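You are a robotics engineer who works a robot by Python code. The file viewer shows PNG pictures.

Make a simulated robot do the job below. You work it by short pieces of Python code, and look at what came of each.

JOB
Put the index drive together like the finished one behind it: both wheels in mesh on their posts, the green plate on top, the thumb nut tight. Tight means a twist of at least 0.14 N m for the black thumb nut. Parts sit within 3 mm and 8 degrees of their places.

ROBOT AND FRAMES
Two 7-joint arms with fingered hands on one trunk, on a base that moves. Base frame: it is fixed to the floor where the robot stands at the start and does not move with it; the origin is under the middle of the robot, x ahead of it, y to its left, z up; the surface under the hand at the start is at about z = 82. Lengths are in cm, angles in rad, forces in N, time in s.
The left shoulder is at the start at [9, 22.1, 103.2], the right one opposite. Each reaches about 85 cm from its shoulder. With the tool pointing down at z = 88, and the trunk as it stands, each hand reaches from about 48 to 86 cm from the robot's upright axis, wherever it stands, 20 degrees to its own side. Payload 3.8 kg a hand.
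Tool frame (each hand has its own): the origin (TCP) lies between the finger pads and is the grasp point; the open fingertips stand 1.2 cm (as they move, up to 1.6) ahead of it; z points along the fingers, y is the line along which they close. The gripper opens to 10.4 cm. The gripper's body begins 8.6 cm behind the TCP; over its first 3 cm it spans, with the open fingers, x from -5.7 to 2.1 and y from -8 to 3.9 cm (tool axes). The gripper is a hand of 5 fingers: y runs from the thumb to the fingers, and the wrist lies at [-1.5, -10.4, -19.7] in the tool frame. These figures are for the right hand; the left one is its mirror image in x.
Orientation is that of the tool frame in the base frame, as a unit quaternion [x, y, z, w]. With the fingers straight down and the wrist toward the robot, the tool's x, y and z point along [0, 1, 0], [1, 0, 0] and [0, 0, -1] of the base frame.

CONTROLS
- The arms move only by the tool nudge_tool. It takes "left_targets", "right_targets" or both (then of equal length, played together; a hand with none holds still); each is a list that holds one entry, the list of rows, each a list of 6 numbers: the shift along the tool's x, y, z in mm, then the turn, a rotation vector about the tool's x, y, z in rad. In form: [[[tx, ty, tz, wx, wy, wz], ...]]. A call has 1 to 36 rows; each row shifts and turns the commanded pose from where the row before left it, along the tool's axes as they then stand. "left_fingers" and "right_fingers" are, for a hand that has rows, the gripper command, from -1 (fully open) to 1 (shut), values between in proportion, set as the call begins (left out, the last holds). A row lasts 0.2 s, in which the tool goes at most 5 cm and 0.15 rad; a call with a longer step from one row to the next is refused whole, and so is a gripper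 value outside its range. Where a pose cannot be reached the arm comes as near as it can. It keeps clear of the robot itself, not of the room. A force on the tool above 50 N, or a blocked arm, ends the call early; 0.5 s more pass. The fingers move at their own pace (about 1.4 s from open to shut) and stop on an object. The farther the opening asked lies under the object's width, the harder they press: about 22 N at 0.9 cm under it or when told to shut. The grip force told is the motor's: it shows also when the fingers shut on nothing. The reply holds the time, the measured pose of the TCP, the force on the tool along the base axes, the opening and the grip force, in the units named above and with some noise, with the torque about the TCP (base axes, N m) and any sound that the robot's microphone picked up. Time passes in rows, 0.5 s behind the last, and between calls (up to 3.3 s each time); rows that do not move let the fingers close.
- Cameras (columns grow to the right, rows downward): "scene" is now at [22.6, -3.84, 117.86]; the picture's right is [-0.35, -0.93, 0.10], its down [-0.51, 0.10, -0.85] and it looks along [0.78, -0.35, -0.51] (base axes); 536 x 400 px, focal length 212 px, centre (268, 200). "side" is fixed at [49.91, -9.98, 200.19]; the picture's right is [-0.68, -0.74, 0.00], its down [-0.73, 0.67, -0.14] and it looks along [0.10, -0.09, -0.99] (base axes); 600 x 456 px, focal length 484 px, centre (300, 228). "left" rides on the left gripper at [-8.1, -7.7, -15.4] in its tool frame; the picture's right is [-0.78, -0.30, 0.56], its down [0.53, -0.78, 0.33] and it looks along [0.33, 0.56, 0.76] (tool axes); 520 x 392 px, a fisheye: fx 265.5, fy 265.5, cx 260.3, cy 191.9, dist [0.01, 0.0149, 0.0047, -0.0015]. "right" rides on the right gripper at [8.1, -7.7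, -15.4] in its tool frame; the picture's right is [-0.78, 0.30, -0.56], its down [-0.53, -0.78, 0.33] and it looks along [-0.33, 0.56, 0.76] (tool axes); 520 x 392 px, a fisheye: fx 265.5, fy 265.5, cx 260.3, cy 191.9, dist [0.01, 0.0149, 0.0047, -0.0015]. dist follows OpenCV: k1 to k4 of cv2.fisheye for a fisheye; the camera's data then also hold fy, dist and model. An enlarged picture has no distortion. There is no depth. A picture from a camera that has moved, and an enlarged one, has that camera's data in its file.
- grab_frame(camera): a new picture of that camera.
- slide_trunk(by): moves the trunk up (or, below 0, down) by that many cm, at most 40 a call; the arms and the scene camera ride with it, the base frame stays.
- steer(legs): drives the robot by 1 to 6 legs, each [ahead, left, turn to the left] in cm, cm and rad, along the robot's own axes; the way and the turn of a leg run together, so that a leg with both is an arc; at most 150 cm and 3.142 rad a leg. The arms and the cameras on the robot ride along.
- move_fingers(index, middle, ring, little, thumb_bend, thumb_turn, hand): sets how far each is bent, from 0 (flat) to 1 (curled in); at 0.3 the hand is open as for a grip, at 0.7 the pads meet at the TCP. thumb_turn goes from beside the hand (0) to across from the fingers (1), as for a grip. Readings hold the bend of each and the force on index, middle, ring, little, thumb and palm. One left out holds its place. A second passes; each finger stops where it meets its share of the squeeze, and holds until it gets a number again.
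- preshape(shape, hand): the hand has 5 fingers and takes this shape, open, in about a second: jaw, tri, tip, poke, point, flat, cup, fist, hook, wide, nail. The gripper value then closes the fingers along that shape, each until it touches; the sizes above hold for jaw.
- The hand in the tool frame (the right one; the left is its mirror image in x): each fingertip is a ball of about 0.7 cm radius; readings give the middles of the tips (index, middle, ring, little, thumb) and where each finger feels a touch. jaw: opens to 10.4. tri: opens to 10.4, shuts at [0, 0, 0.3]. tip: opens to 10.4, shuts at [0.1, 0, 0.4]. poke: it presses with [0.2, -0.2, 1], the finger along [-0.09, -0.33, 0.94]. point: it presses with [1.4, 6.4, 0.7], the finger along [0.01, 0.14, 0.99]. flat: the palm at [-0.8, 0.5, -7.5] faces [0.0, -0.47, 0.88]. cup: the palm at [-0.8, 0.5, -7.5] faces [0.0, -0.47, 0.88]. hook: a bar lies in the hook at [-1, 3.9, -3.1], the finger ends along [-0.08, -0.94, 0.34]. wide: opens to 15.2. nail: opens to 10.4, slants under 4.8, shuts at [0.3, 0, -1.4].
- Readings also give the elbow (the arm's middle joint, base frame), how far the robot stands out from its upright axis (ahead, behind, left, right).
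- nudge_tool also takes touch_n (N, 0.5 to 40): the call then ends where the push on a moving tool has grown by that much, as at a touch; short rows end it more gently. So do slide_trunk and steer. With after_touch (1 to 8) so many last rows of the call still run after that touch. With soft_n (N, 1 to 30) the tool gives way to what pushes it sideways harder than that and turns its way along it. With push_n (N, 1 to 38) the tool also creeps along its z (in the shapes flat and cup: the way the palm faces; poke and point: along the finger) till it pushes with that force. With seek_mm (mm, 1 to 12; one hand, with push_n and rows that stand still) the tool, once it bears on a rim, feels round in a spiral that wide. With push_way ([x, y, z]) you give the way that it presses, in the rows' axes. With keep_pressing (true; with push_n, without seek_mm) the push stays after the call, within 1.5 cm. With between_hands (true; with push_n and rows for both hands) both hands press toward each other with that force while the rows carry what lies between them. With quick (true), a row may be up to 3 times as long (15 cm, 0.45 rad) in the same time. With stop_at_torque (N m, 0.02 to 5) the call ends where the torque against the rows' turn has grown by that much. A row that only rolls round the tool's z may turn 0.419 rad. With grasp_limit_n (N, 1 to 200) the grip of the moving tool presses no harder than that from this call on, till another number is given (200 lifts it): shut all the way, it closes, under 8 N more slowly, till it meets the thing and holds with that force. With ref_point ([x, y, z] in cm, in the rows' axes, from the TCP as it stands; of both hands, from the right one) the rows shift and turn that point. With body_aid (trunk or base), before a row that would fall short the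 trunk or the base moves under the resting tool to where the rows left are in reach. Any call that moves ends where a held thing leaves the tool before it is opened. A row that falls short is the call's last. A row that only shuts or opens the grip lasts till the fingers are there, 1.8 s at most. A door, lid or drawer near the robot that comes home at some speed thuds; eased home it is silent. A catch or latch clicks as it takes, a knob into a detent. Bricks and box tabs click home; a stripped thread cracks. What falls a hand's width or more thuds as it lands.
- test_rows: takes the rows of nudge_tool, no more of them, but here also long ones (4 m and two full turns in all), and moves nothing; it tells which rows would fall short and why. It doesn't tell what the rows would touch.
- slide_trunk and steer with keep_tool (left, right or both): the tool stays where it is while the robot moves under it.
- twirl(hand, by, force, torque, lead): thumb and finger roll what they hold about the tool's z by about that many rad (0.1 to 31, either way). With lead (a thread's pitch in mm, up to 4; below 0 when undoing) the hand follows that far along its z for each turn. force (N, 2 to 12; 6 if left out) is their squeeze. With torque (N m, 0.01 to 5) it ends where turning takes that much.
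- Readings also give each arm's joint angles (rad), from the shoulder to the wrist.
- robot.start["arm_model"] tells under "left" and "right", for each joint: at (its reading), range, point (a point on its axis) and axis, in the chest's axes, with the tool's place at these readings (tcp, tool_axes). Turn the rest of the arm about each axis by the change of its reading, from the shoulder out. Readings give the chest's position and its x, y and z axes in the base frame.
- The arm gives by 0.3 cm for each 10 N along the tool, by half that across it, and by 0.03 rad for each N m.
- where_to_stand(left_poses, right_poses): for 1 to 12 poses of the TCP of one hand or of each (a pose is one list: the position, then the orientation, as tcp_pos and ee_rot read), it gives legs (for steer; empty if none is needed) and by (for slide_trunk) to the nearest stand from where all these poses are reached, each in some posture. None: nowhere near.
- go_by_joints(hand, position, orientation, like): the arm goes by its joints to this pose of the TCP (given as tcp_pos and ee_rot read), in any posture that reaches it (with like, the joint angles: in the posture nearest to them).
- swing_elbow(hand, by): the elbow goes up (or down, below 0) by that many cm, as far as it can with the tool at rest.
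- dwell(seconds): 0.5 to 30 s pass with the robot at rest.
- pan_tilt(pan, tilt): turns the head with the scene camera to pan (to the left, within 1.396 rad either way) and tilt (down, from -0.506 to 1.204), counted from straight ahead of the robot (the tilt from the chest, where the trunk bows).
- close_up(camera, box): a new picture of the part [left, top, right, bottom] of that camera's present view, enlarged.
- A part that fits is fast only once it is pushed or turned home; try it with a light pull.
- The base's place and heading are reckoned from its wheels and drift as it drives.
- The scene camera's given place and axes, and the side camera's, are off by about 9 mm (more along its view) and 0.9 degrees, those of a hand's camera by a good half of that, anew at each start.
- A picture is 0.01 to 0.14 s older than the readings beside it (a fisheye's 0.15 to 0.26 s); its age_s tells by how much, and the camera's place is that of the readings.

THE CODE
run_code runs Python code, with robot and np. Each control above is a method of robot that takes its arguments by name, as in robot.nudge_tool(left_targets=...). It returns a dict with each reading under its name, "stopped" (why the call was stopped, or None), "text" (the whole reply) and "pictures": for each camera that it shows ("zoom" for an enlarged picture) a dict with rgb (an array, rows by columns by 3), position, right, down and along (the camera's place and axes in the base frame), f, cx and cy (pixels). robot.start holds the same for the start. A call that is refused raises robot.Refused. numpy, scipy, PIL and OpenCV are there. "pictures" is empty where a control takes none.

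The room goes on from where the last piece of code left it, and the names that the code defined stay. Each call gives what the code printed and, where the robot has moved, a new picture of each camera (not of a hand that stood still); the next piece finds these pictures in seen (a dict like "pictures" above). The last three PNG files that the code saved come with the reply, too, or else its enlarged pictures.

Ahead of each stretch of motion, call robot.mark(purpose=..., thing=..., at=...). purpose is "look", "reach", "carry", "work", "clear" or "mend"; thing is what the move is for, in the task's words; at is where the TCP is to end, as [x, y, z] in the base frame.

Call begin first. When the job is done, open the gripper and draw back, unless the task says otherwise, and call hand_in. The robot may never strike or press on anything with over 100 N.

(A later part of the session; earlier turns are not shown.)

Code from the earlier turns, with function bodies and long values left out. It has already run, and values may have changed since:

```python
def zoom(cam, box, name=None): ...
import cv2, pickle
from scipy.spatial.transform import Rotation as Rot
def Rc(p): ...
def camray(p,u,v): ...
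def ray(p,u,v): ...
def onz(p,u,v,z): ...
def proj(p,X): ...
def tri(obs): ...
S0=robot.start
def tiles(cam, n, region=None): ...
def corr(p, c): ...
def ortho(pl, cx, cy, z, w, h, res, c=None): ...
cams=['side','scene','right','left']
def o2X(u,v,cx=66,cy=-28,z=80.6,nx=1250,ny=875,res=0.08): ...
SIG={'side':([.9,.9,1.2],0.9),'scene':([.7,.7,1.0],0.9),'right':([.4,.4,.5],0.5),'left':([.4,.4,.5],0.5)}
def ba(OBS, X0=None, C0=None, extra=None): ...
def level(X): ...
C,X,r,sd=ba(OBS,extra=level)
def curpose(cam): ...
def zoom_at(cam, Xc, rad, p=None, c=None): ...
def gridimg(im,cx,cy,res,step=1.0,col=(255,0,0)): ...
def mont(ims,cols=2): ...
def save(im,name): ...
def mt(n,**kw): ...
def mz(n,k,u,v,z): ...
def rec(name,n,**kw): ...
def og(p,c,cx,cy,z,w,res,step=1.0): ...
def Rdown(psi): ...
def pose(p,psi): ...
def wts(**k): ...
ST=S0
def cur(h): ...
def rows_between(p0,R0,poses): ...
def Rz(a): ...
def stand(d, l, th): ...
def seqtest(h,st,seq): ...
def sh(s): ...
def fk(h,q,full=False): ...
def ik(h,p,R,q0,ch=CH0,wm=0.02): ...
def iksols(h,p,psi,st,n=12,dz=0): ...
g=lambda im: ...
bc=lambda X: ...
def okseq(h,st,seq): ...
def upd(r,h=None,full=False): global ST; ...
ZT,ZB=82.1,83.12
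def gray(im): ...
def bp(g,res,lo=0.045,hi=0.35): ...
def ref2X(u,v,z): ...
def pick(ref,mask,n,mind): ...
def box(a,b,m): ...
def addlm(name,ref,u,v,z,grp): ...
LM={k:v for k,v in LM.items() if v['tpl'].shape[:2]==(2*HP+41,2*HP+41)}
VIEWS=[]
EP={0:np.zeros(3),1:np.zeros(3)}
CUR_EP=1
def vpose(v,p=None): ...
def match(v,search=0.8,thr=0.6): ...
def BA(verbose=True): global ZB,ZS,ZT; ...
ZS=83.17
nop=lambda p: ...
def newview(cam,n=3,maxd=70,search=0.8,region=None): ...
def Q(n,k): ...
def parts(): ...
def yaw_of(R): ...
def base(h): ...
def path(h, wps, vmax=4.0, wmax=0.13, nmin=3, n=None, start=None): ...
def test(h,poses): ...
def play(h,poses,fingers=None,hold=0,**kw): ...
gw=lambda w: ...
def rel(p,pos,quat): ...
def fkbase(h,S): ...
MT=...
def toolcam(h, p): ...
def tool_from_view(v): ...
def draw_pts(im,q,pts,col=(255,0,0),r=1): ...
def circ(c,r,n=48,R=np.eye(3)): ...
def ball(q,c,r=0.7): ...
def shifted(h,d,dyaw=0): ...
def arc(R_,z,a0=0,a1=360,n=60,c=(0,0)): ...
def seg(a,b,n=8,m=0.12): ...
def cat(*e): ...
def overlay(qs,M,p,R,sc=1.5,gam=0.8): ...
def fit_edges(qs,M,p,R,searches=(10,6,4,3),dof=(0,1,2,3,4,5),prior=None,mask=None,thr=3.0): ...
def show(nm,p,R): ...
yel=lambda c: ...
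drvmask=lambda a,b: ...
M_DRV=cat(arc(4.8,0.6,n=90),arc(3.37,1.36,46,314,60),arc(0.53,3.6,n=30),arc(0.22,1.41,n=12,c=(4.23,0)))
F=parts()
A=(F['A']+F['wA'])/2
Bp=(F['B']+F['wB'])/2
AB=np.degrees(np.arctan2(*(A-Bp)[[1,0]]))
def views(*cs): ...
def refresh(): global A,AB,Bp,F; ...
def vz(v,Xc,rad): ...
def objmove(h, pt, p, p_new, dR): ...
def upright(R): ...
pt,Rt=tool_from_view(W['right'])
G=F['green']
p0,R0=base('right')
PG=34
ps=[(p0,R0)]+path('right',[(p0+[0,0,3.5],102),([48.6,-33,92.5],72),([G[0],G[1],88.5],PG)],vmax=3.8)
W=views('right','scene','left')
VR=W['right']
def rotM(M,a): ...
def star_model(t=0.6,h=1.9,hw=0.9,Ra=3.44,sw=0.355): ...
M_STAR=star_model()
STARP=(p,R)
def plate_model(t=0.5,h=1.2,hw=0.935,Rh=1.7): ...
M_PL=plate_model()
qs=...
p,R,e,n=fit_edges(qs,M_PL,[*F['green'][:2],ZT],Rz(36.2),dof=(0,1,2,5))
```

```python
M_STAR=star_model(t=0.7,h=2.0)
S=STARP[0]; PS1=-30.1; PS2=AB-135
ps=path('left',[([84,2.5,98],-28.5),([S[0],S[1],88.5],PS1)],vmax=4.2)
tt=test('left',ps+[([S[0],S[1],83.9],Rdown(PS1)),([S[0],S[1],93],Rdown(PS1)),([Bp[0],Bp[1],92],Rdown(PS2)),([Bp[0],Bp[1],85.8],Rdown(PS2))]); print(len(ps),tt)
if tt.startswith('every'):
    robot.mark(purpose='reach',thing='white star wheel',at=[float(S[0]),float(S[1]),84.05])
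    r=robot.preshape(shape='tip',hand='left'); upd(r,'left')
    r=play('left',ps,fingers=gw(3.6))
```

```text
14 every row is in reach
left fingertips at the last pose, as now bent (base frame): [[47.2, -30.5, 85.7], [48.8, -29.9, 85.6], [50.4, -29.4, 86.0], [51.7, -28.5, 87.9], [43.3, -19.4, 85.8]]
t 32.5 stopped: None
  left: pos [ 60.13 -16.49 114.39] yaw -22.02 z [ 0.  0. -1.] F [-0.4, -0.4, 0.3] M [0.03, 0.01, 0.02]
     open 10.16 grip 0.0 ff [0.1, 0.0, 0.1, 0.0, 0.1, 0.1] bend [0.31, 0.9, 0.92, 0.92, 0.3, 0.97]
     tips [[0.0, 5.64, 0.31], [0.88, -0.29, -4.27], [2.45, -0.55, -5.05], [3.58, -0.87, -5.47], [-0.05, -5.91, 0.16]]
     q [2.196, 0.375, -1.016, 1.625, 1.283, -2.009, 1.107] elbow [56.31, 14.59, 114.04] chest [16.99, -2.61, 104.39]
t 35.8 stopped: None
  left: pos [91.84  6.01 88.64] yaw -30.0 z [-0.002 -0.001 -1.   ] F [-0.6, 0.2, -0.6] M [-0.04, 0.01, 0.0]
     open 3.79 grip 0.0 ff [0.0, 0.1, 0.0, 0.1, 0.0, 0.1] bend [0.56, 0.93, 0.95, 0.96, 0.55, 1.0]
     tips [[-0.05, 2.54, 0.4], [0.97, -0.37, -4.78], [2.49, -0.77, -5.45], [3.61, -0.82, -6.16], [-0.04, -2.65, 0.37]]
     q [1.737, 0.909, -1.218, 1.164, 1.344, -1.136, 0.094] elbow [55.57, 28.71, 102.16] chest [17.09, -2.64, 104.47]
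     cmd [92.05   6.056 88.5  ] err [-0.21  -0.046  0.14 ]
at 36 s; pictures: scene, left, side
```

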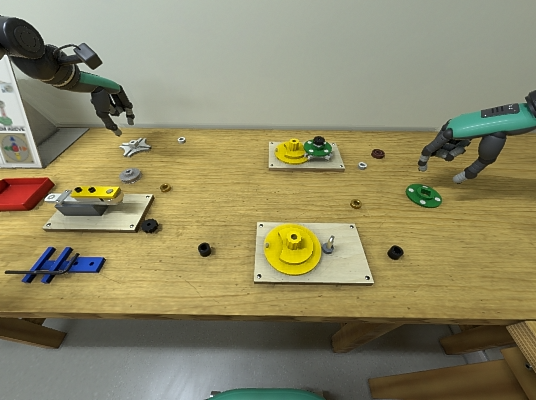

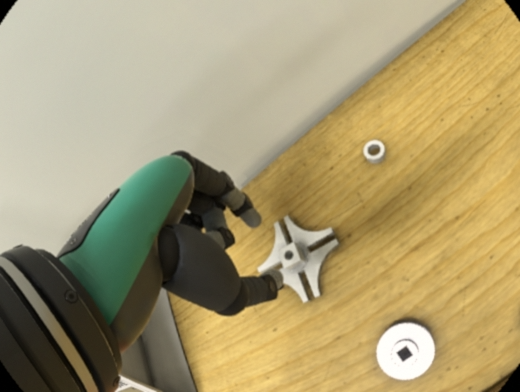

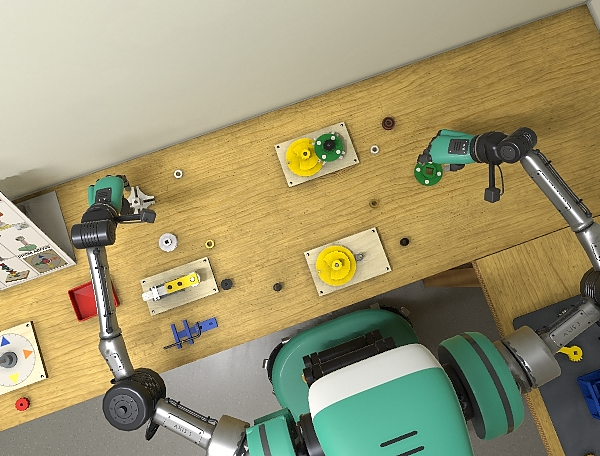

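```python
W=views('left'); refresh(); v=W['left']; pt,Rt=tool_from_view(v); print('tool',pt,yaw_of(Rt),Rt[:,2],C['left'],ZT)
qs=[vz(v,STARP[0]+[0,0,1],5.2)]+[Q('star',k) for k in ('side','scene')]
p,R,e,n=fit_edges(qs,M_STAR,[*F['star'][:2],ZT],STARP[1],dof=(0,1,2,5)); show('star',p,R); print(e,n); STARP=(p,R)
zz=zoom('left',[200,170,340,320]); q=toolcam('left',zz); im=zz['rgb'].copy()
for t_ in np.array(ST['left_fingertips'])[[0,4]]: draw_pts(im,q,ball(q,t_))
save(mont([overlay(qs[:1],M_STAR,p,R,sc=1.4),cv2.resize(im,None,fx=1.4,fy=1.4)]),'a.png')
```

```text
left tiles 4 matched 22
tool [91.742  6.114 88.627] -29.999477746543278 [-0.002 -0.004 -1.   ] [-0.012 -0.601 -0.264  0.005 -0.008 -0.005] 82.06226061704508
star pos [92.08   6.067 82.06 ] heading -30.12 axis [0. 0. 1.]
0.43200708259325776 461
at 36 s; pictures: a.png
```

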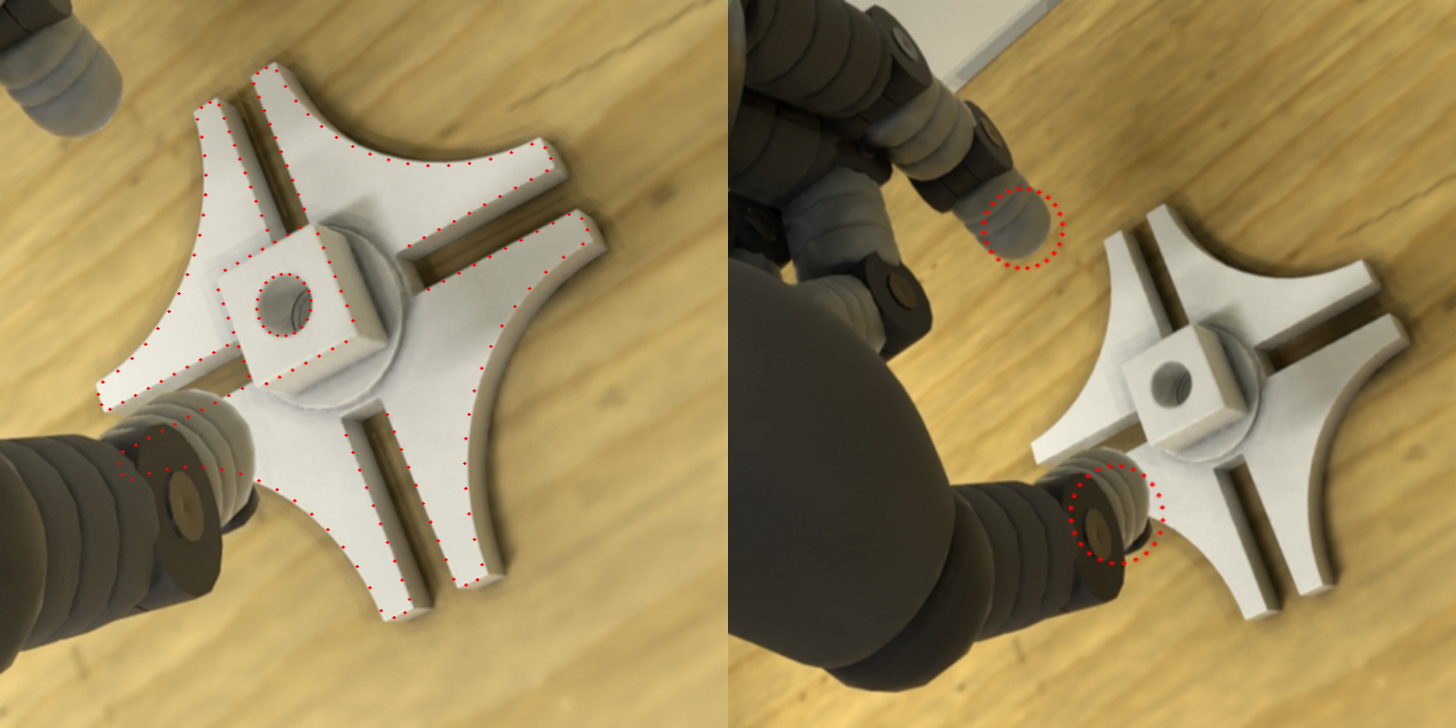

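```python
TIPOBS=[('left',np.array(ST['left_fingertips'][0]),camray(zz,(1011-728)/1.4,220/1.4)),('left',np.array(ST['left_fingertips'][4]),camray(zz,(1103-728)/1.4,496/1.4))]
def BA(verbose=True):
    global ZT,ZB,ZS
    names=[n for n in LM]; nv=len(VIEWS); o_v=30; o_l=o_v+6*nv; o_f=o_l+2*len(names)
    x0=np.r_[np.concatenate([C[k] for k in cams]),EP[0],ZT,ZB,ZS,np.concatenate([v['n'] for v in VIEWS]),np.concatenate([LM[n]['X'][:2] for n in names])]
    idx={n:i for i,n in enumerate(names)}; gi=np.array(['TBS'.index(LM[n]['grp']) for n in names])
    O_=[(j,idx[n],d,s) for j,v in enumerate(VIEWS) for n,(d,s) in v['obs'].items() if n in idx]
    vi=np.array([o[0] for o in O_]); li=np.array([o[1] for o in O_]); dd=np.array([o[2] for o in O_]); sg=np.array([o[3] for o in O_])*0.5
    e1=np.cross(dd,[0,1,0]); e1/=np.linalg.norm(e1,axis=1)[:,None]; e2=np.cross(dd,e1)
    ci=np.array([cams.index(v['cam']) for v in VIEWS]); R0=np.array([Rc(v['pose']) for v in VIEWS]); p0=np.array([v['pose']['position'] for v in VIEWS]); old=np.array([v['ep']!=CUR_EP for v in VIEWS])
    sv=np.array([[1e-4]*6 if v['cam']=='side' else [.08]*3+[.0016]*3 for v in VIEWS])
    sc=np.concatenate([np.r_[SIG[k][0],[np.radians(SIG[k][1])]*3] for k in cams])
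    def f(x):
        Cc=x[:24].reshape(4,6); N=x[o_v:o_l].reshape(-1,6); XX=np.c_[x[o_l:o_f].reshape(-1,2),x[27:30][gi]]; Rk=Rot.from_rotvec(Cc[:,3:]).as_matrix()
        P=p0+np.einsum('nij,nj->ni',R0,Cc[ci,:3]); R=R0@Rk[ci]
        P=P+np.einsum('nij,nj->ni',R,N[:,:3]); R=R@Rot.from_rotvec(N[:,3:]).as_matrix()
        E=Rz(np.degrees(x[26])); P[old]=P[old]@E.T+[x[24],x[25],0]; R[old]=E@R[old]
        u=np.einsum('nji,nj->ni',R[vi],XX[li]-P[vi]); u/=np.linalg.norm(u,axis=1)[:,None]
        r=np.c_[(u*e1).sum(1),(u*e2).sum(1)]/sg[:,None]
        m=np.linalg.norm(r,axis=1); r=r*(np.sqrt(4*np.log1p(m**2/4))/(m+1e-12))[:,None]
        ex=[]
        for h,Xt,d in TIPOBS:
            i=cams.index(h); w=Rk[i].T@(MT[h][1].T@(Xt-MT[h][0])-Cc[i,:3]); ex+=list((w-d*np.linalg.norm(w))/0.05)
        return np.r_[r.ravel(),x[:24]/sc,x[24:27]/[.5,.5,.01],(N/sv).ravel(),(x[o_l:o_f]-x0[o_l:o_f])/5,ex]
    x=x0.copy(); lam=1e-7
    for it in range(25):
        r=f(x); J=np.empty((len(r),len(x)))
        for k in range(len(x)):
            x2=x.copy(); x2[k]+=1e-6; J[:,k]=(f(x2)-r)/1e-6
        H=J.T@J
        while True:
            dx=-np.linalg.solve(H+lam*np.diag(np.diag(H))+1e-9*np.eye(len(x)),J.T@r); r2=f(x+dx)
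            if r2@r2<=r@r or lam>1e3: break
            lam*=10
        x=x+dx; lam=max(lam/10,1e-12)
        if r@r-r2@r2<0.05: break
    for i,k in enumerate(cams): C[k]=x[6*i:6*i+6].copy()
    EP[0]=x[24:27].copy(); ZT,ZB,ZS=x[27:30]
    for j,v in enumerate(VIEWS): v['n']=x[o_v+6*j:o_v+6*j+6].copy()
    for i,n in enumerate(names): LM[n]['X']=np.r_[x[o_l+2*i:o_l+2*i+2],x[27+gi[i]]]
    sd=np.sqrt(np.diag(np.linalg.inv(H))); m=np.linalg.norm(r2[:2*len(O_)].reshape(-1,2),axis=1)
    if verbose:
        print('it',it,'Z',x[27:30],sd[27:30],'ep0',EP[0],'w1',LM['w1']['X'],sd[o_l+2*idx['w1']:][:2])
        for i,k in enumerate(cams): print(' ',k,C[k][:3],np.degrees(C[k][3:]),'sd',sd[6*i:6*i+3],np.degrees(sd[6*i+3:6*i+6]))
        for j,v in enumerate(VIEWS): print('  ',j,v['cam'],(vi==j).sum(),'med',np.round(np.median(m[vi==j]),2),v['n'][:3],np.degrees(v['n'][3:]))
zs0=zoom_at('left',STARP[0]+[0,0,1],5.2,p=v['full'])
BA(); refresh(); pt,Rt=tool_from_view(v); print('tool',pt,yaw_of(Rt),Rt[:,2],ST['left_tcp_pos'])
qs=[vpose(v,zs0)]+[Q('star',k) for k in ('side','scene')]
p,R,e,n=fit_edges(qs,M_STAR,[*F['star'][:2],ZT],STARP[1],dof=(0,1,2,5)); show('star',p,R); print(e,n); STARP=(p,R)
q=toolcam('left',zz); im=zz['rgb'].copy()
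for t_ in np.array(ST['left_fingertips'])[[0,4]]: draw_pts(im,q,ball(q,t_))
zr=zoom('right',[200,170,340,320]); q=toolcam('right',zr); im2=zr['rgb'].copy()
for t_ in np.array(ST['right_fingertips'])[[0,4]]: draw_pts(im2,q,ball(q,t_))
save(cv2.resize(mont([im,im2]),None,fx=1.4,fy=1.4),'a.png')
```

```text
it 2 Z [81.82  83.021 83.073] [0.122 0.121 0.121] ep0 [ 0.033 -0.033  0.003] w1 [ 54.34  -16.252  83.073] [0.042 0.039]
  side [0.136 0.009 0.438] [-0.99  -0.244 -0.358] sd [0.074 0.068 0.106] [0.029 0.028 0.063]
  scene [-0.281  0.045 -0.079] [ 0.194  0.21  -0.333] sd [0.068 0.083 0.087] [0.042 0.061 0.06 ]
  right [-0.527 -0.011  0.947] [-0.65   0.283 -0.044] sd [0.066 0.041 0.088] [0.05  0.042 0.058]
  left [ 0.178 -0.42  -0.138] [ 0.186 -0.469 -0.364] sd [0.037 0.042 0.099] [0.052 0.048 0.063]
   0 side 110 med 0.25 [0. 0. 0.] [-0. -0. -0.]
   1 scene 101 med 0.14 [-0.03   0.011 -0.023] [ 0.005 -0.004  0.013]
   2 right 104 med 0.22 [-0.047 -0.028 -0.012] [ 0.002 -0.013 -0.082]
   3 left 73 med 0.29 [ 0.088 -0.048  0.   ] [0.012 0.039 0.035]
   4 scene 104 med 0.12 [ 0.004  0.003 -0.006] [0.018 0.02  0.003]
   5 right 82 med 0.26 [ 0.04  -0.093 -0.082] [ 0.052 -0.112 -0.045]
   6 left 90 med 0.25 [-0.078 -0.015  0.051] [ 0.029 -0.03  -0.017]
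   7 right 16 med 0.31 [-0.045  0.019  0.015] [-0.022  0.046 -0.026]
   8 right 4 med 0.36 [ 0.052  0.029 -0.008] [ 0.01  -0.016 -0.048]
   9 right 11 med 0.34 [0.01  0.052 0.026] [-0.049 -0.018 -0.059]
   10 right 8 med 0.17 [ 0.028  0.001 -0.039] [0.007 0.043 0.056]
   11 right 33 med 0.25 [-0.011 -0.091 -0.022] [-0.073  0.149  0.21 ]
   12 scene 71 med 0.09 [ 0.02  -0.005  0.018] [-0.009 -0.011 -0.001]
   13 left 55 med 0.24 [-0.019 -0.053  0.041] [ 0.032 -0.092  0.012]
   14 right 22 med 0.24 [-0.085 -0.079  0.051] [ 0.055 -0.03  -0.05 ]
   15 scene 70 med 0.09 [-0.001 -0.014  0.011] [-0.013 -0.    -0.012]
   16 right 68 med 0.33 [0.036 0.189 0.094] [-0.005 -0.039  0.043]
   17 scene 88 med 0.1 [ 0.004  0.006 -0.   ] [ 0.001 -0.002 -0.006]
   18 left 68 med 0.31 [-0.056 -0.015  0.026] [ 0.05  -0.058 -0.02 ]
   19 left 22 med 0.24 [-0.019 -0.006 -0.05 ] [-0.066  0.083 -0.022]
tool [91.726  6.123 88.639] -29.989523051773794 [-0.003 -0.004 -1.   ] [91.84, 6.01, 88.64]
star pos [91.92   6.148 81.809] heading -30.01 axis [0. 0. 1.]
0.4751813403921775 477
at 36 s; pictures: a.png
```

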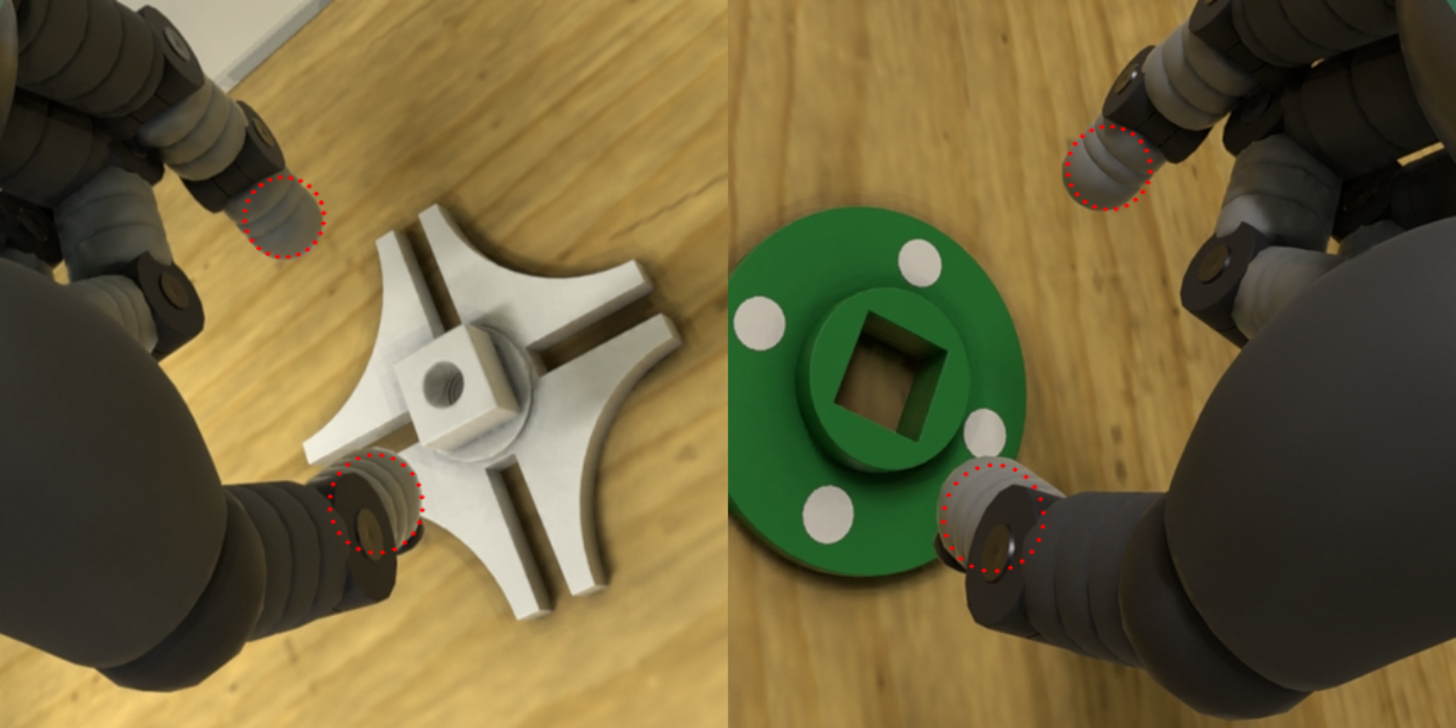

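```python
vs=newview('scene',n=4,maxd=75,search=0.6); vr=newview('right',n=2.4,maxd=55,search=0.6); BA(False)
def tipcheck():
    ims=[]
    for h,vv,zs_ in (('left',v,ZL),('right',vr,ZR)):
        pt_,Rt_=tool_from_view(vv); q=vpose(vs,zs_); im=cv2.resize(np.uint8(255*(zs_['rgb']/255)**0.7),None,fx=1.5,fy=1.5,interpolation=cv2.INTER_CUBIC); q=dict(q,f=q['f']*1.5,cx=q['cx']*1.5,cy=q['cy']*1.5)
        for t_ in np.array(ST[h+'_fingertips'])[[0,4]]: draw_pts(im,q,ball(q,pt_+Rt_@t_)); print(h,proj(q,pt_+Rt_@t_))
        ims.append(im)
    save(mont(ims,1),'a.png')
ZL=zoom_at('scene',tool_from_view(v)[0],4,p=vs['full']); ZR=zoom_at('scene',tool_from_view(vr)[0],4.5,p=vs['full']); tipcheck(); print(ZT)
```

```text
scene tiles 8 matched 93
right tiles 6 matched 72
left [[562.399 229.678]]
left [[280.263 462.854]]
right [[121.954 227.519]]
right [[670.694 404.036]]
81.8273166643748
at 36 s; pictures: a.png
```

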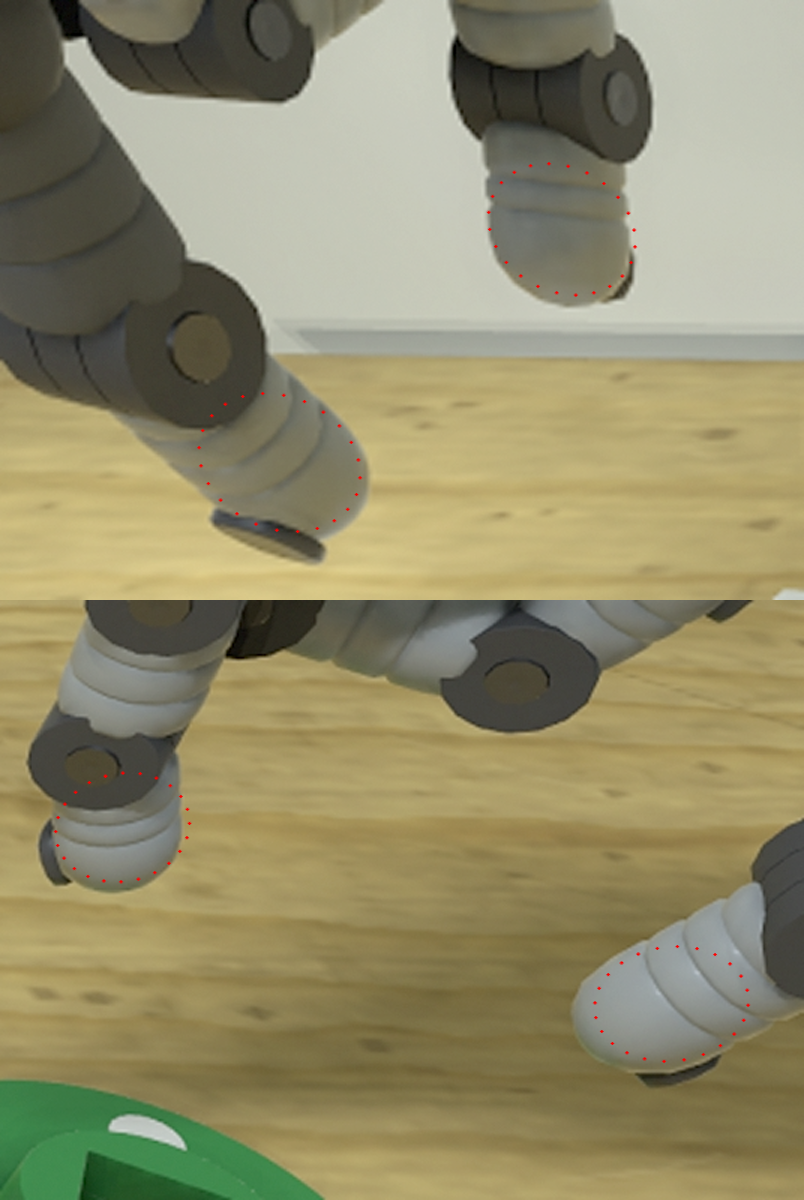

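```python
TIPOBS.append(('right',np.array(ST['right_fingertips'][0]),camray(zr,(1104-728)/1.4,168/1.4)))
BASRC='''
def BA(verbose=True):
    global ZT,ZB,ZS
    names=[n for n in LM]; nv=len(VIEWS); o_v=30; o_l=o_v+6*nv; o_f=o_l+2*len(names)
    x0=np.r_[np.concatenate([C[k] for k in cams]),EP[0],ZT,ZB,ZS,np.concatenate([v['n'] for v in VIEWS]),np.concatenate([LM[n]['X'][:2] for n in names])]
    idx={n:i for i,n in enumerate(names)}; gi=np.array(['TBS'.index(LM[n]['grp']) for n in names])
    O_=[(j,idx[n],d,s) for j,v in enumerate(VIEWS) for n,(d,s) in v['obs'].items() if n in idx]
    vi=np.array([o[0] for o in O_]); li=np.array([o[1] for o in O_]); dd=np.array([o[2] for o in O_]); sg=np.array([o[3] for o in O_])*0.5
    e1=np.cross(dd,[0,1,0]); e1/=np.linalg.norm(e1,axis=1)[:,None]; e2=np.cross(dd,e1)
    ci=np.array([cams.index(v['cam']) for v in VIEWS]); R0=np.array([Rc(v['pose']) for v in VIEWS]); p0=np.array([v['pose']['position'] for v in VIEWS]); old=np.array([v['ep']!=CUR_EP for v in VIEWS])
    sv=np.array([[1e-4]*6 if v['cam']=='side' else [.08]*3+[.0016]*3 for v in VIEWS])
    sc=np.concatenate([np.r_[SIG[k][0],[np.radians(SIG[k][1])]*3] for k in cams])
    def f(x):
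        Cc=x[:24].reshape(4,6); N=x[o_v:o_l].reshape(-1,6); XX=np.c_[x[o_l:o_f].reshape(-1,2),x[27:30][gi]]; Rk=Rot.from_rotvec(Cc[:,3:]).as_matrix()
        P=p0+np.einsum('nij,nj->ni',R0,Cc[ci,:3]); R=R0@Rk[ci]
        P=P+np.einsum('nij,nj->ni',R,N[:,:3]); R=R@Rot.from_rotvec(N[:,3:]).as_matrix()
        E=Rz(np.degrees(x[26])); P[old]=P[old]@E.T+[x[24],x[25],0]; R[old]=E@R[old]
        u=np.einsum('nji,nj->ni',R[vi],XX[li]-P[vi]); u/=np.linalg.norm(u,axis=1)[:,None]
        r=np.c_[(u*e1).sum(1),(u*e2).sum(1)]/sg[:,None]
        m=np.linalg.norm(r,axis=1); r=r*(np.sqrt(4*np.log1p(m**2/4))/(m+1e-12))[:,None]
        ex=[(x[27]-81.98)/0.03]
        for h,Xt,d in TIPOBS:
            i=cams.index(h); w=Rk[i].T@(MT[h][1].T@(Xt-MT[h][0])-Cc[i,:3]); ex+=list((w-d*np.linalg.norm(w))/0.04)
        return np.r_[r.ravel(),x[:24]/sc,x[24:27]/[.5,.5,.01],(N/sv).ravel(),(x[o_l:o_f]-x0[o_l:o_f])/5,ex]
    x=x0.copy(); lam=1e-7
    for it in range(25):
        r=f(x); J=np.empty((len(r),len(x)))
        for k in range(len(x)):
            x2=x.copy(); x2[k]+=1e-6; J[:,k]=(f(x2)-r)/1e-6
        H=J.T@J
        while True:
            dx=-np.linalg.solve(H+lam*np.diag(np.diag(H))+1e-9*np.eye(len(x)),J.T@r); r2=f(x+dx)
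            if r2@r2<=r@r or lam>1e3: break
            lam*=10
        x=x+dx; lam=max(lam/10,1e-12)
        if r@r-r2@r2<0.05: break
    for i,k in enumerate(cams): C[k]=x[6*i:6*i+6].copy()
    EP[0]=x[24:27].copy(); ZT,ZB,ZS=x[27:30]
    for j,v in enumerate(VIEWS): v['n']=x[o_v+6*j:o_v+6*j+6].copy()
    for i,n in enumerate(names): LM[n]['X']=np.r_[x[o_l+2*i:o_l+2*i+2],x[27+gi[i]]]
    if verbose:
        print('Z',x[27:30])
        for i,k in enumerate(cams): print(' ',k,C[k][:3],np.degrees(C[k][3:]))
'''
exec(BASRC); BA(); refresh(); tipcheck()
pt,Rt=tool_from_view(v); print('tool',pt,yaw_of(Rt),Rt[:,2],ST['left_tcp_pos'])
qs=[vpose(v,zs0)]+[Q('star',k) for k in ('side','scene')]
p,R,e,n=fit_edges(qs,M_STAR,[*F['star'][:2],ZT],STARP[1],dof=(0,1,2,5)); show('star',p,R); print(e,n); STARP=(p,R)
```

```text
Z [81.974 83.172 83.225]
  side [ 0.18  -0.011  0.405] [-0.997 -0.246 -0.386]
  scene [-0.233 -0.044 -0.154] [ 0.189  0.191 -0.355]
  right [-0.451 -0.026  0.851] [-0.635  0.26  -0.066]
  left [ 0.173 -0.449 -0.252] [ 0.165 -0.47  -0.385]
left [[565.558 236.33 ]]
left [[283.846 469.617]]
right [[114.503 235.45 ]]
right [[661.825 412.258]]
tool [91.72   6.112 88.67 ] -29.99134311546807 [-0.003 -0.004 -1.   ] [91.84, 6.01, 88.64]
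star pos [91.837  6.116 81.962] heading -29.98 axis [0. 0. 1.]
0.49068394156785505 473
at 36 s; pictures: a.png
```

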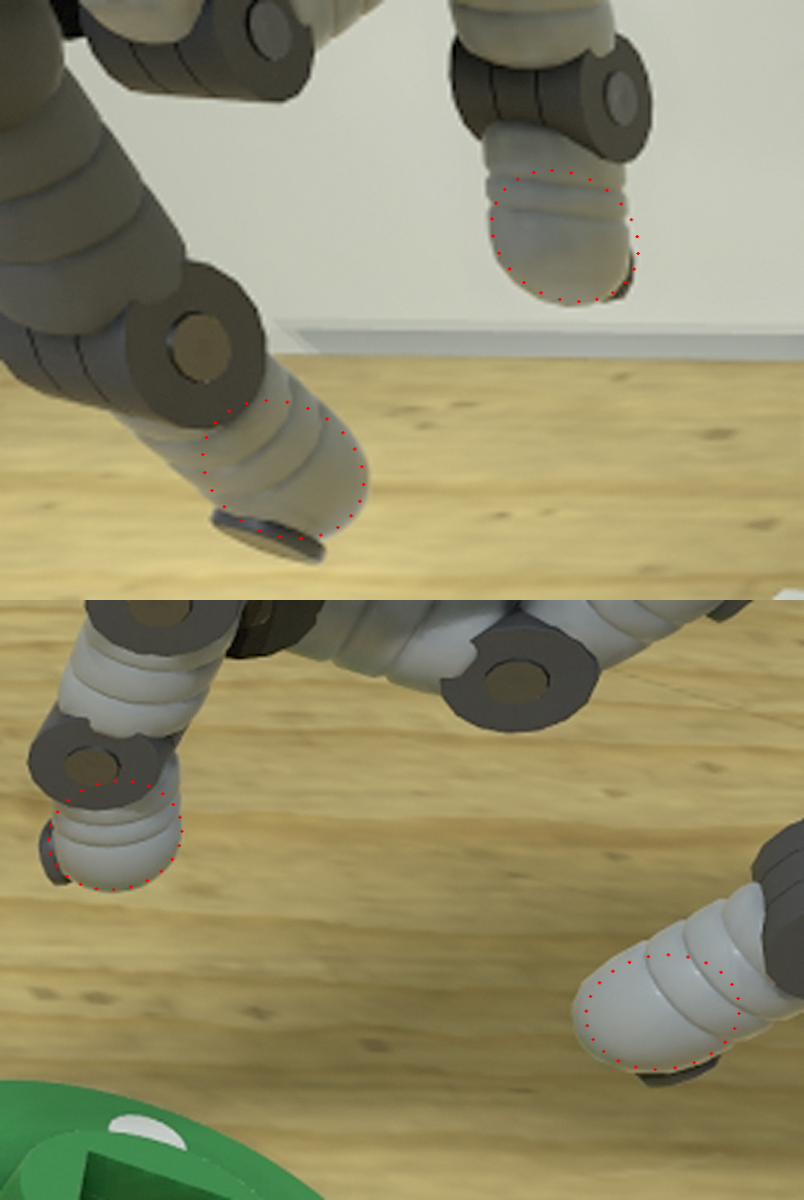

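```python
tgt=np.array([p[0],p[1],ZT+2.08])
pc,Rc_=shifted('left',tgt-pt)
dR=Rot.from_rotvec(np.cross(Rt[:,2],[0,0,-1.])).as_matrix()
r=play('left',path('left',[(pc,dR@Rc_)],vmax=1.3),fingers=gw(2.9))
r=play('left',[],fingers=1.0,hold=1,grasp_limit_n=7)
```

```text
t 37.9 stopped: None
  left: pos [92.13  6.14 83.98] yaw -30.15 z [ 0.001  0.003 -1.   ] F [-0.5, 0.5, -0.1] M [-0.01, -0.03, 0.0]
     open 2.97 grip 0.1 ff [0.1, 0.1, 0.0, 0.1, 0.1, 0.1] bend [0.59, 0.93, 0.95, 0.96, 0.58, 1.0]
     tips [[-0.02, 2.1, 0.37], [0.97, -0.37, -4.78], [2.49, -0.77, -5.45], [3.61, -0.82, -6.16], [0.05, -2.17, 0.33]]
     q [1.653, 0.908, -1.222, 1.159, 1.325, -1.051, 0.087] elbow [55.12, 28.61, 100.54] chest [17.11, -2.65, 104.47]
     cmd [92.166  6.06  83.884] err [-0.036  0.08   0.096]
t 39.4 stopped: None
  left: pos [91.92  6.07 84.02] yaw -30.15 z [ 0.001  0.003 -1.   ] F [0.4, -0.2, 0.6] M [0.01, 0.0, -0.01]
     open 1.6 grip 7.1 ff [6.3, 0.0, 0.0, 0.0, 6.3, 0.0] bend [0.65, 0.96, 0.98, 0.99, 0.63, 1.0]
     tips [[-0.09, 1.27, 0.37], [0.87, -0.25, -5.15], [2.47, -0.61, -5.98], [3.58, -0.79, -6.65], [0.01, -1.54, 0.25]]
     q [1.653, 0.909, -1.222, 1.164, 1.323, -1.052, 0.091] elbow [55.16, 28.8, 100.31] chest [17.1, -2.65, 104.47]
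     cmd [92.166  6.06  83.884] err [-0.246  0.01   0.136]
at 39 s; pictures: scene, left, side
```

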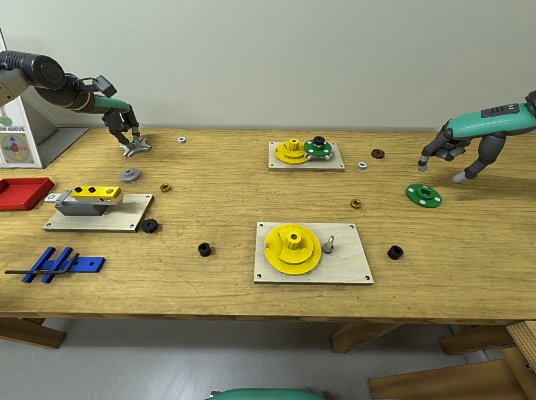

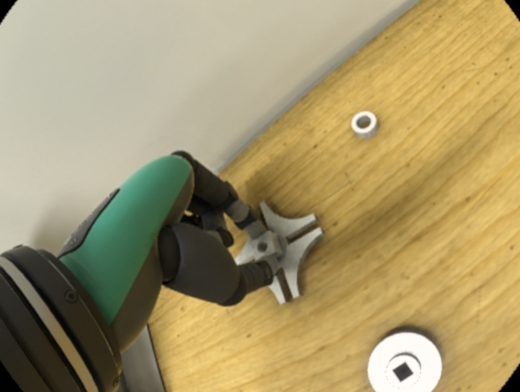

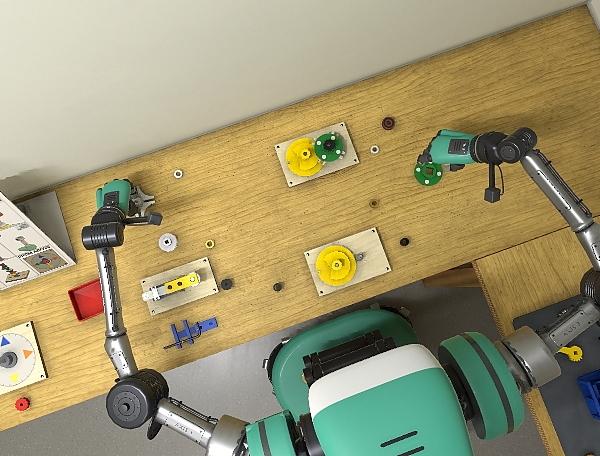

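```python
W=views('left','scene'); refresh(); v=W['left']; pt,Rt=tool_from_view(v); print('tool',pt,yaw_of(Rt),Rt[:,2])
qs=[vz(W[c],STARP[0]+[0,0,1],5.2) for c in ('left','scene')]
wmask=lambda a,b:(np.minimum(a.mean(1),b.mean(1))>20)&(np.maximum(a.mean(1),b.mean(1))>100)
p,R,e,n=fit_edges(qs,M_STAR,*STARP,mask=wmask); show('star',p,R); print(e,n)
INH=(Rt.T@(p-pt),Rt.T@R); print(INH[0])
save(overlay(qs,M_STAR,p,R,sc=1.3),'a.png')
```

```text
left tiles 4 matched 16
scene tiles 8 matched 90
tool [91.999  6.147 84.135] -30.225994720711608 [ 0.     0.003 -1.   ]
star pos [91.881  6.075 81.96 ] heading -30.1 axis [ 0.006 -0.007  1.   ]
0.42401575459279606 235
[-0.127 -0.063  2.175]
at 39 s; pictures: a.png
```

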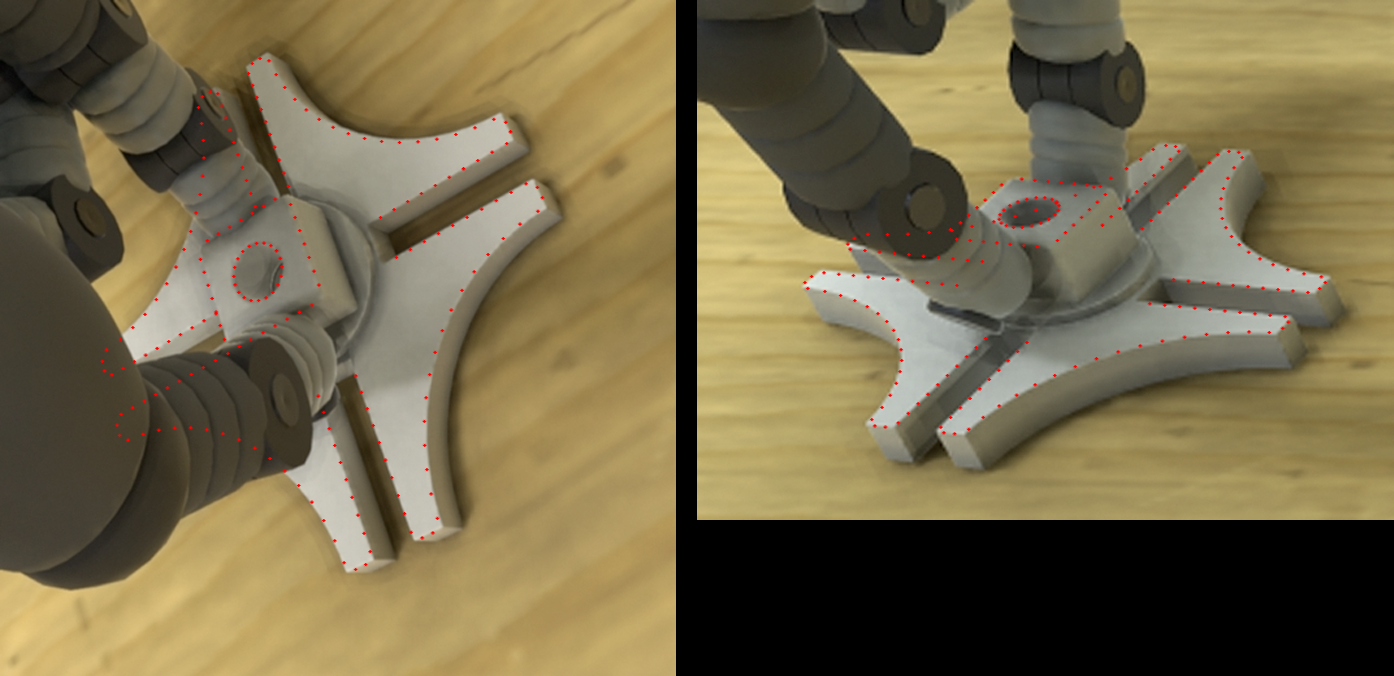

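```python
p0,R0=base('left'); hd=np.degrees(np.arctan2(R[1,0],R[0,0])); PS2=yaw_of(R0)+(AB-135-hd); print(AB,PS2)
off=p0-pt
tg=np.array([Bp[0],Bp[1],88.7])-Rdown(PS2)@INH[0]
ps=[(p0+[0,0,0.5],R0),(p0+[0,0,1.5],R0)]
ps+=path('left',[(p0+[-3,-2,6.5],-33),([66,-11,93.5],-50),(tg+[1.6,1.2,1.3],PS2+1.5),(tg,PS2)],vmax=4.2,start=ps[-1])
tt=test('left',ps+[(tg-[0,0,4.8],Rdown(PS2))]); print(len(ps),tt)
print(np.array([np.r_[p_,yaw_of(R_)] for p_,R_ in ps]))
if tt.startswith('every'):
    robot.mark(purpose='carry',thing='white star wheel',at=[float(tg[0]),float(tg[1]),86.2])
    r=play('left',ps)
```

```text
67.4710014266496 -67.52600351626212
19 every row is in reach
left fingertips at the last pose, as now bent (base frame): [[46.0, -26.1, 85.9], [46.3, -24.2, 91.4], [47.6, -23.3, 92.3], [48.6, -22.8, 92.9], [45.0, -23.5, 86.1]]
[[ 92.166   6.06   84.384 -30.1  ]
 [ 92.166   6.06   85.384 -30.1  ]
 [ 91.589   5.673  86.702 -30.697]
 [ 90.314   4.822  89.252 -31.948]
 [ 87.512   2.972  90.969 -34.398]
 [ 84.338   0.911  91.791 -36.833]
 [ 81.122  -1.164  92.385 -39.141]
 [ 77.888  -3.248  92.823 -41.399]
 [ 74.645  -5.342  93.142 -43.655]
 [ 71.401  -7.448  93.357 -45.95 ]
 [ 68.163  -9.568  93.476 -48.33 ]
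 [ 64.935 -11.709  93.497 -50.849]
 [ 61.71  -13.854  93.45  -53.478]
 [ 58.49  -16.003  93.338 -56.175]
 [ 55.282 -18.165  93.148 -58.925]
 [ 52.094 -20.346  92.864 -61.714]
 [ 48.939 -22.555  92.457 -64.527]
 [ 46.615 -24.24   91.799 -66.645]
 [ 45.683 -24.945  90.875 -67.526]]
t 43.6 stopped: None
  left: pos [ 45.58 -24.91  91.07] yaw -67.51 z [-0.     0.002 -1.   ] F [0.8, 0.1, -0.8] M [-0.02, -0.03, 0.01]
     open 1.61 grip 6.9 ff [6.2, 0.0, 0.1, 0.1, 6.1, 0.1] bend [0.65, 1.0, 1.0, 1.0, 0.63, 1.0]
     tips [[-0.09, 1.27, 0.37], [0.79, -0.23, -5.82], [2.54, -0.46, -6.43], [3.69, -0.42, -7.14], [0.01, -1.54, 0.25]]
     q [1.862, 0.393, -1.333, 2.143, 1.176, -1.396, 0.963] elbow [58.25, 13.61, 104.08] chest [17.08, -2.63, 104.25]
     cmd [ 45.683 -24.945  90.875] err [-0.103  0.035  0.195]
at 44 s; pictures: scene, left, side
```

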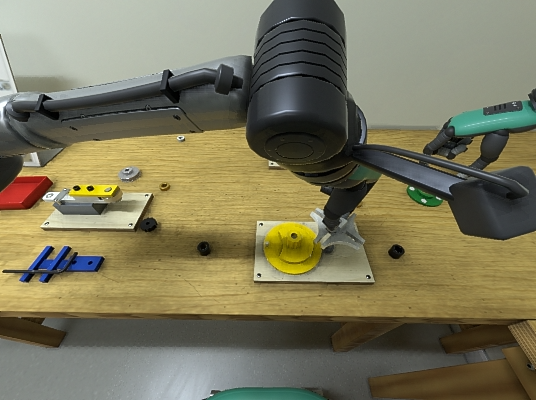

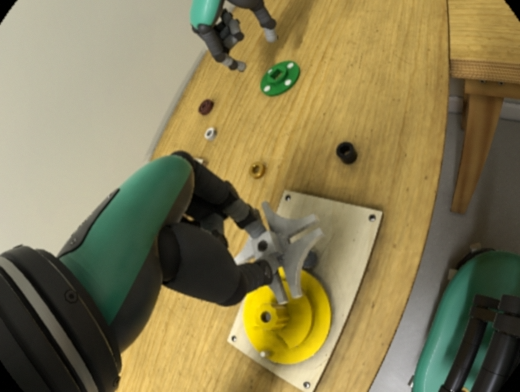

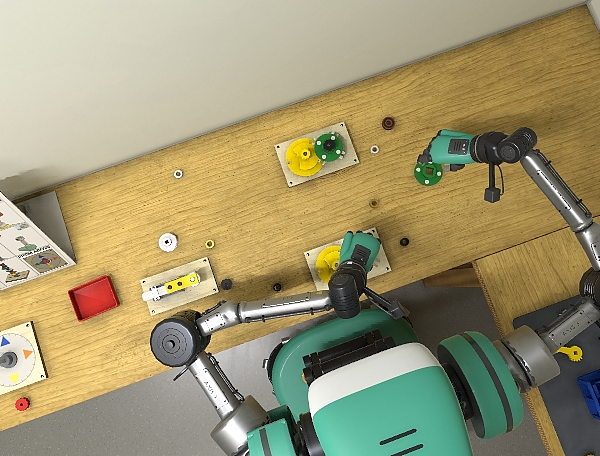

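```python
W=views('left','scene','right'); refresh(); v=W['left']; pt,Rt=tool_from_view(v); print('tool',pt,yaw_of(Rt),Rt[:,2],'B',F['B'],F['wB'],'A',A,AB)
p,R=pt+Rt@INH[0],Rt@INH[1]; show('pred',p,R)
qs=[vz(W[c],p+[0,0,1],5.2) for c in ('left','scene','right')]
p,R,e,n=fit_edges(qs[:2],M_STAR,p,R,mask=None,searches=(8,5,3,3)); show('star',p,R); print(e,n)
save(overlay(qs,M_STAR,p,R,sc=1.3),'a.png')
qd=[vz(W[c],F['wA']+[0,0,1],5.6) for c in ('left','scene')]
pd,Rd,e,n=fit_edges(qd,M_DRV,[A[0],A[1],F['wA'][2]],Rz(AB),mask=drvmask,dof=(0,1,2,3,4)); show('drv',pd,Rd)
save(overlay(qd,M_DRV,pd,Rd,sc=1.3),'b.png')
```

```text
left tiles 5 matched 46
scene tiles 7 matched 62
right tiles 6 matched 69
tool [ 45.788 -24.788  91.264] -67.36629186114708 [-0.    -0.003 -1.   ] B [ 45.521 -24.919  87.245] [ 45.527 -24.93   84.015] A [ 47.815 -19.396  84.838] 67.48904290358365
pred pos [ 45.647 -24.785  89.089] heading -67.24 axis [ 0.003 -0.005  1.   ]
Traceback (most recent call last):
  File "code56", line 4, in <module>
    qs=[vz(W[c],p+[0,0,1],5.2) for c in ('left','scene','right')]
        ~~^^^^^^^^^^^^^^^^^^^^
  File "code43", line 11, in vz
    def vz(v,Xc,rad): return vpose(v,zoom_at(v['cam'],Xc,rad,p=v['full']))
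                                     ~~~~~~~^^^^^^^^^^^^^^^^^^^^^^^^^^^^^
  File "code11", line 11, in zoom_at
    return zoom(cam,box)
  File "code1", line 8, in zoom
    r = robot.close_up(camera=cam, box=box)
Refused: -1.1407234118896383 is not a number from 0 to 392
at 44 s; pictures: 484_zoom.png, 485_zoom.png, 486_zoom.png
```

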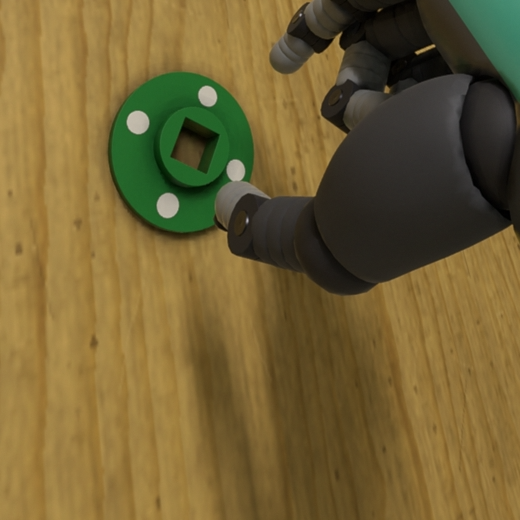

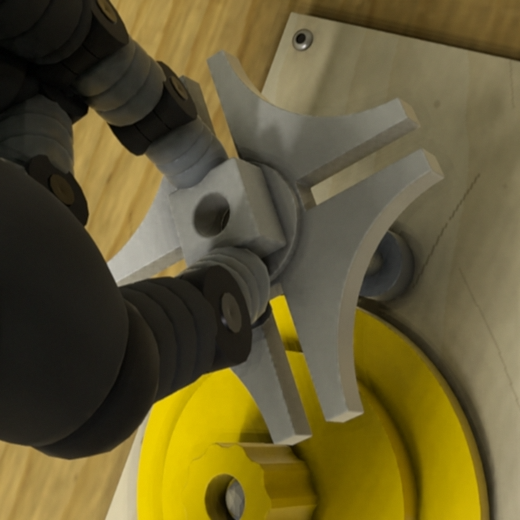

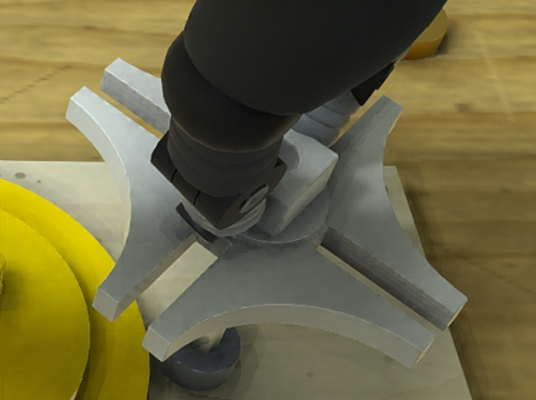

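```python
qs=[vz(W[c],p+[0,0,1],5.6) for c in ('left','scene')]
save(overlay(qs,M_STAR,p,R,sc=1.4,gam=0.6),'a.png')
```

```text
at 44 s; pictures: a.png
```

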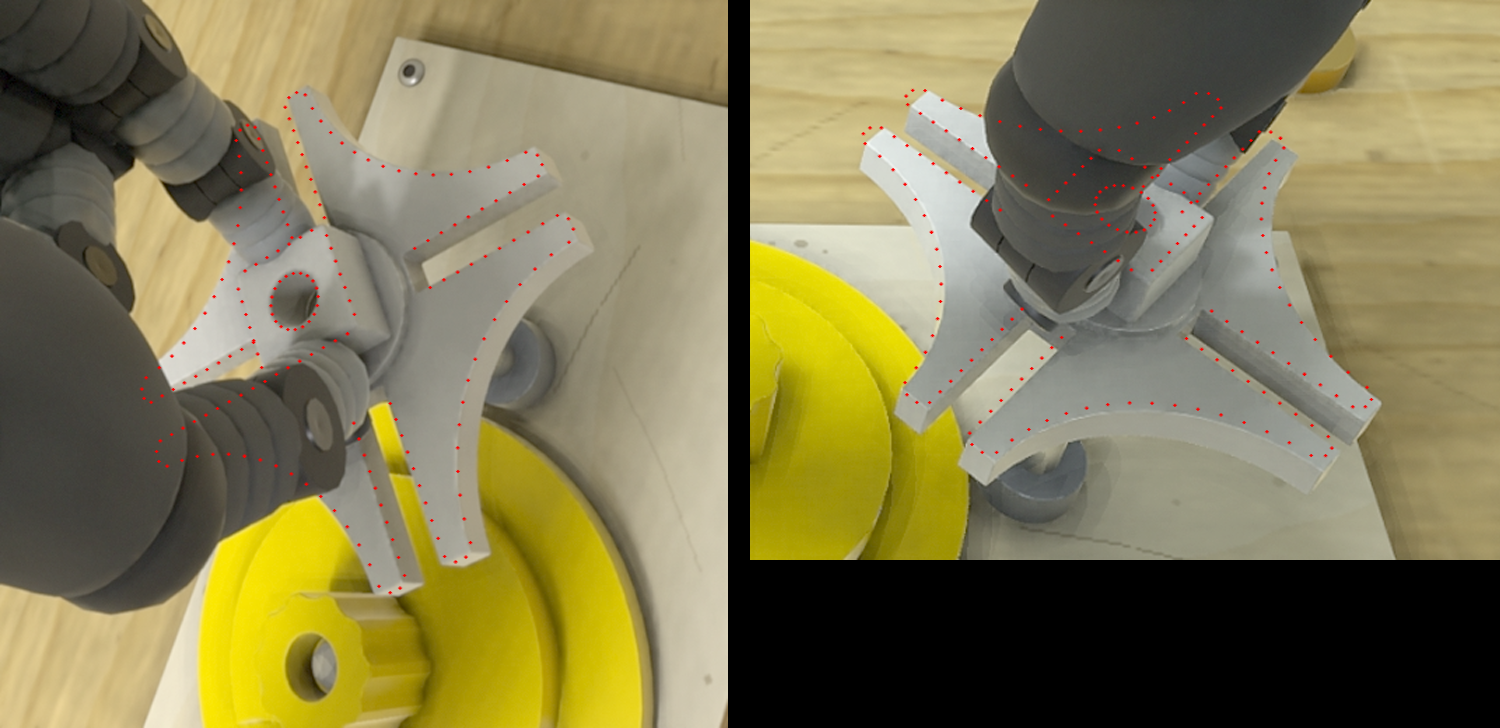

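```python
for sub in (qs[:1],qs[1:],qs):
    p1,R1,e,n=fit_edges(sub,M_STAR,p,R,mask=None,searches=(12,8,5,3,3),thr=2); show('star',p1,R1); print(e,n)
save(overlay(qs,M_STAR,p1,R1,sc=1.4,gam=0.6),'a.png')
qd=[vz(W[c],F['wA']+[0,0,1],5.6) for c in ('left','scene')]
pd,Rd,e,n=fit_edges(qd,M_DRV,[A[0],A[1],F['wA'][2]],Rz(AB),mask=drvmask,dof=(0,1,2,3,4)); show('drv',pd,Rd); print(e,n)
save(overlay(qd,M_DRV,pd,Rd,sc=1.3),'b.png')
for k in W: print(k,W[k]['n'][:3],np.degrees(W[k]['n'][3:]))
```

```text
star pos [ 45.425 -24.732  89.445] heading -67.99 axis [ 0.008 -0.014  1.   ]
0.4293405901280815 123
star pos [ 45.445 -24.758  89.152] heading -68.59 axis [ 0.02  -0.013  1.   ]
0.5828397293283165 139
star pos [ 45.466 -24.691  89.311] heading -66.94 axis [ 0.027 -0.041  0.999]
0.5701457756759043 199
drv pos [ 47.854 -19.404  83.329] heading 67.49 axis [ 0.003 -0.     1.   ]
0.25170731894749887 223
left [-0.275  0.037  0.019] [-0.008  0.002 -0.145]
scene [-0.    -0.004 -0.002] [-0.015 -0.    -0.006]
right [-0.053  0.076 -0.014] [ 0.029 -0.068  0.002]
at 44 s; pictures: a.png, b.png
```

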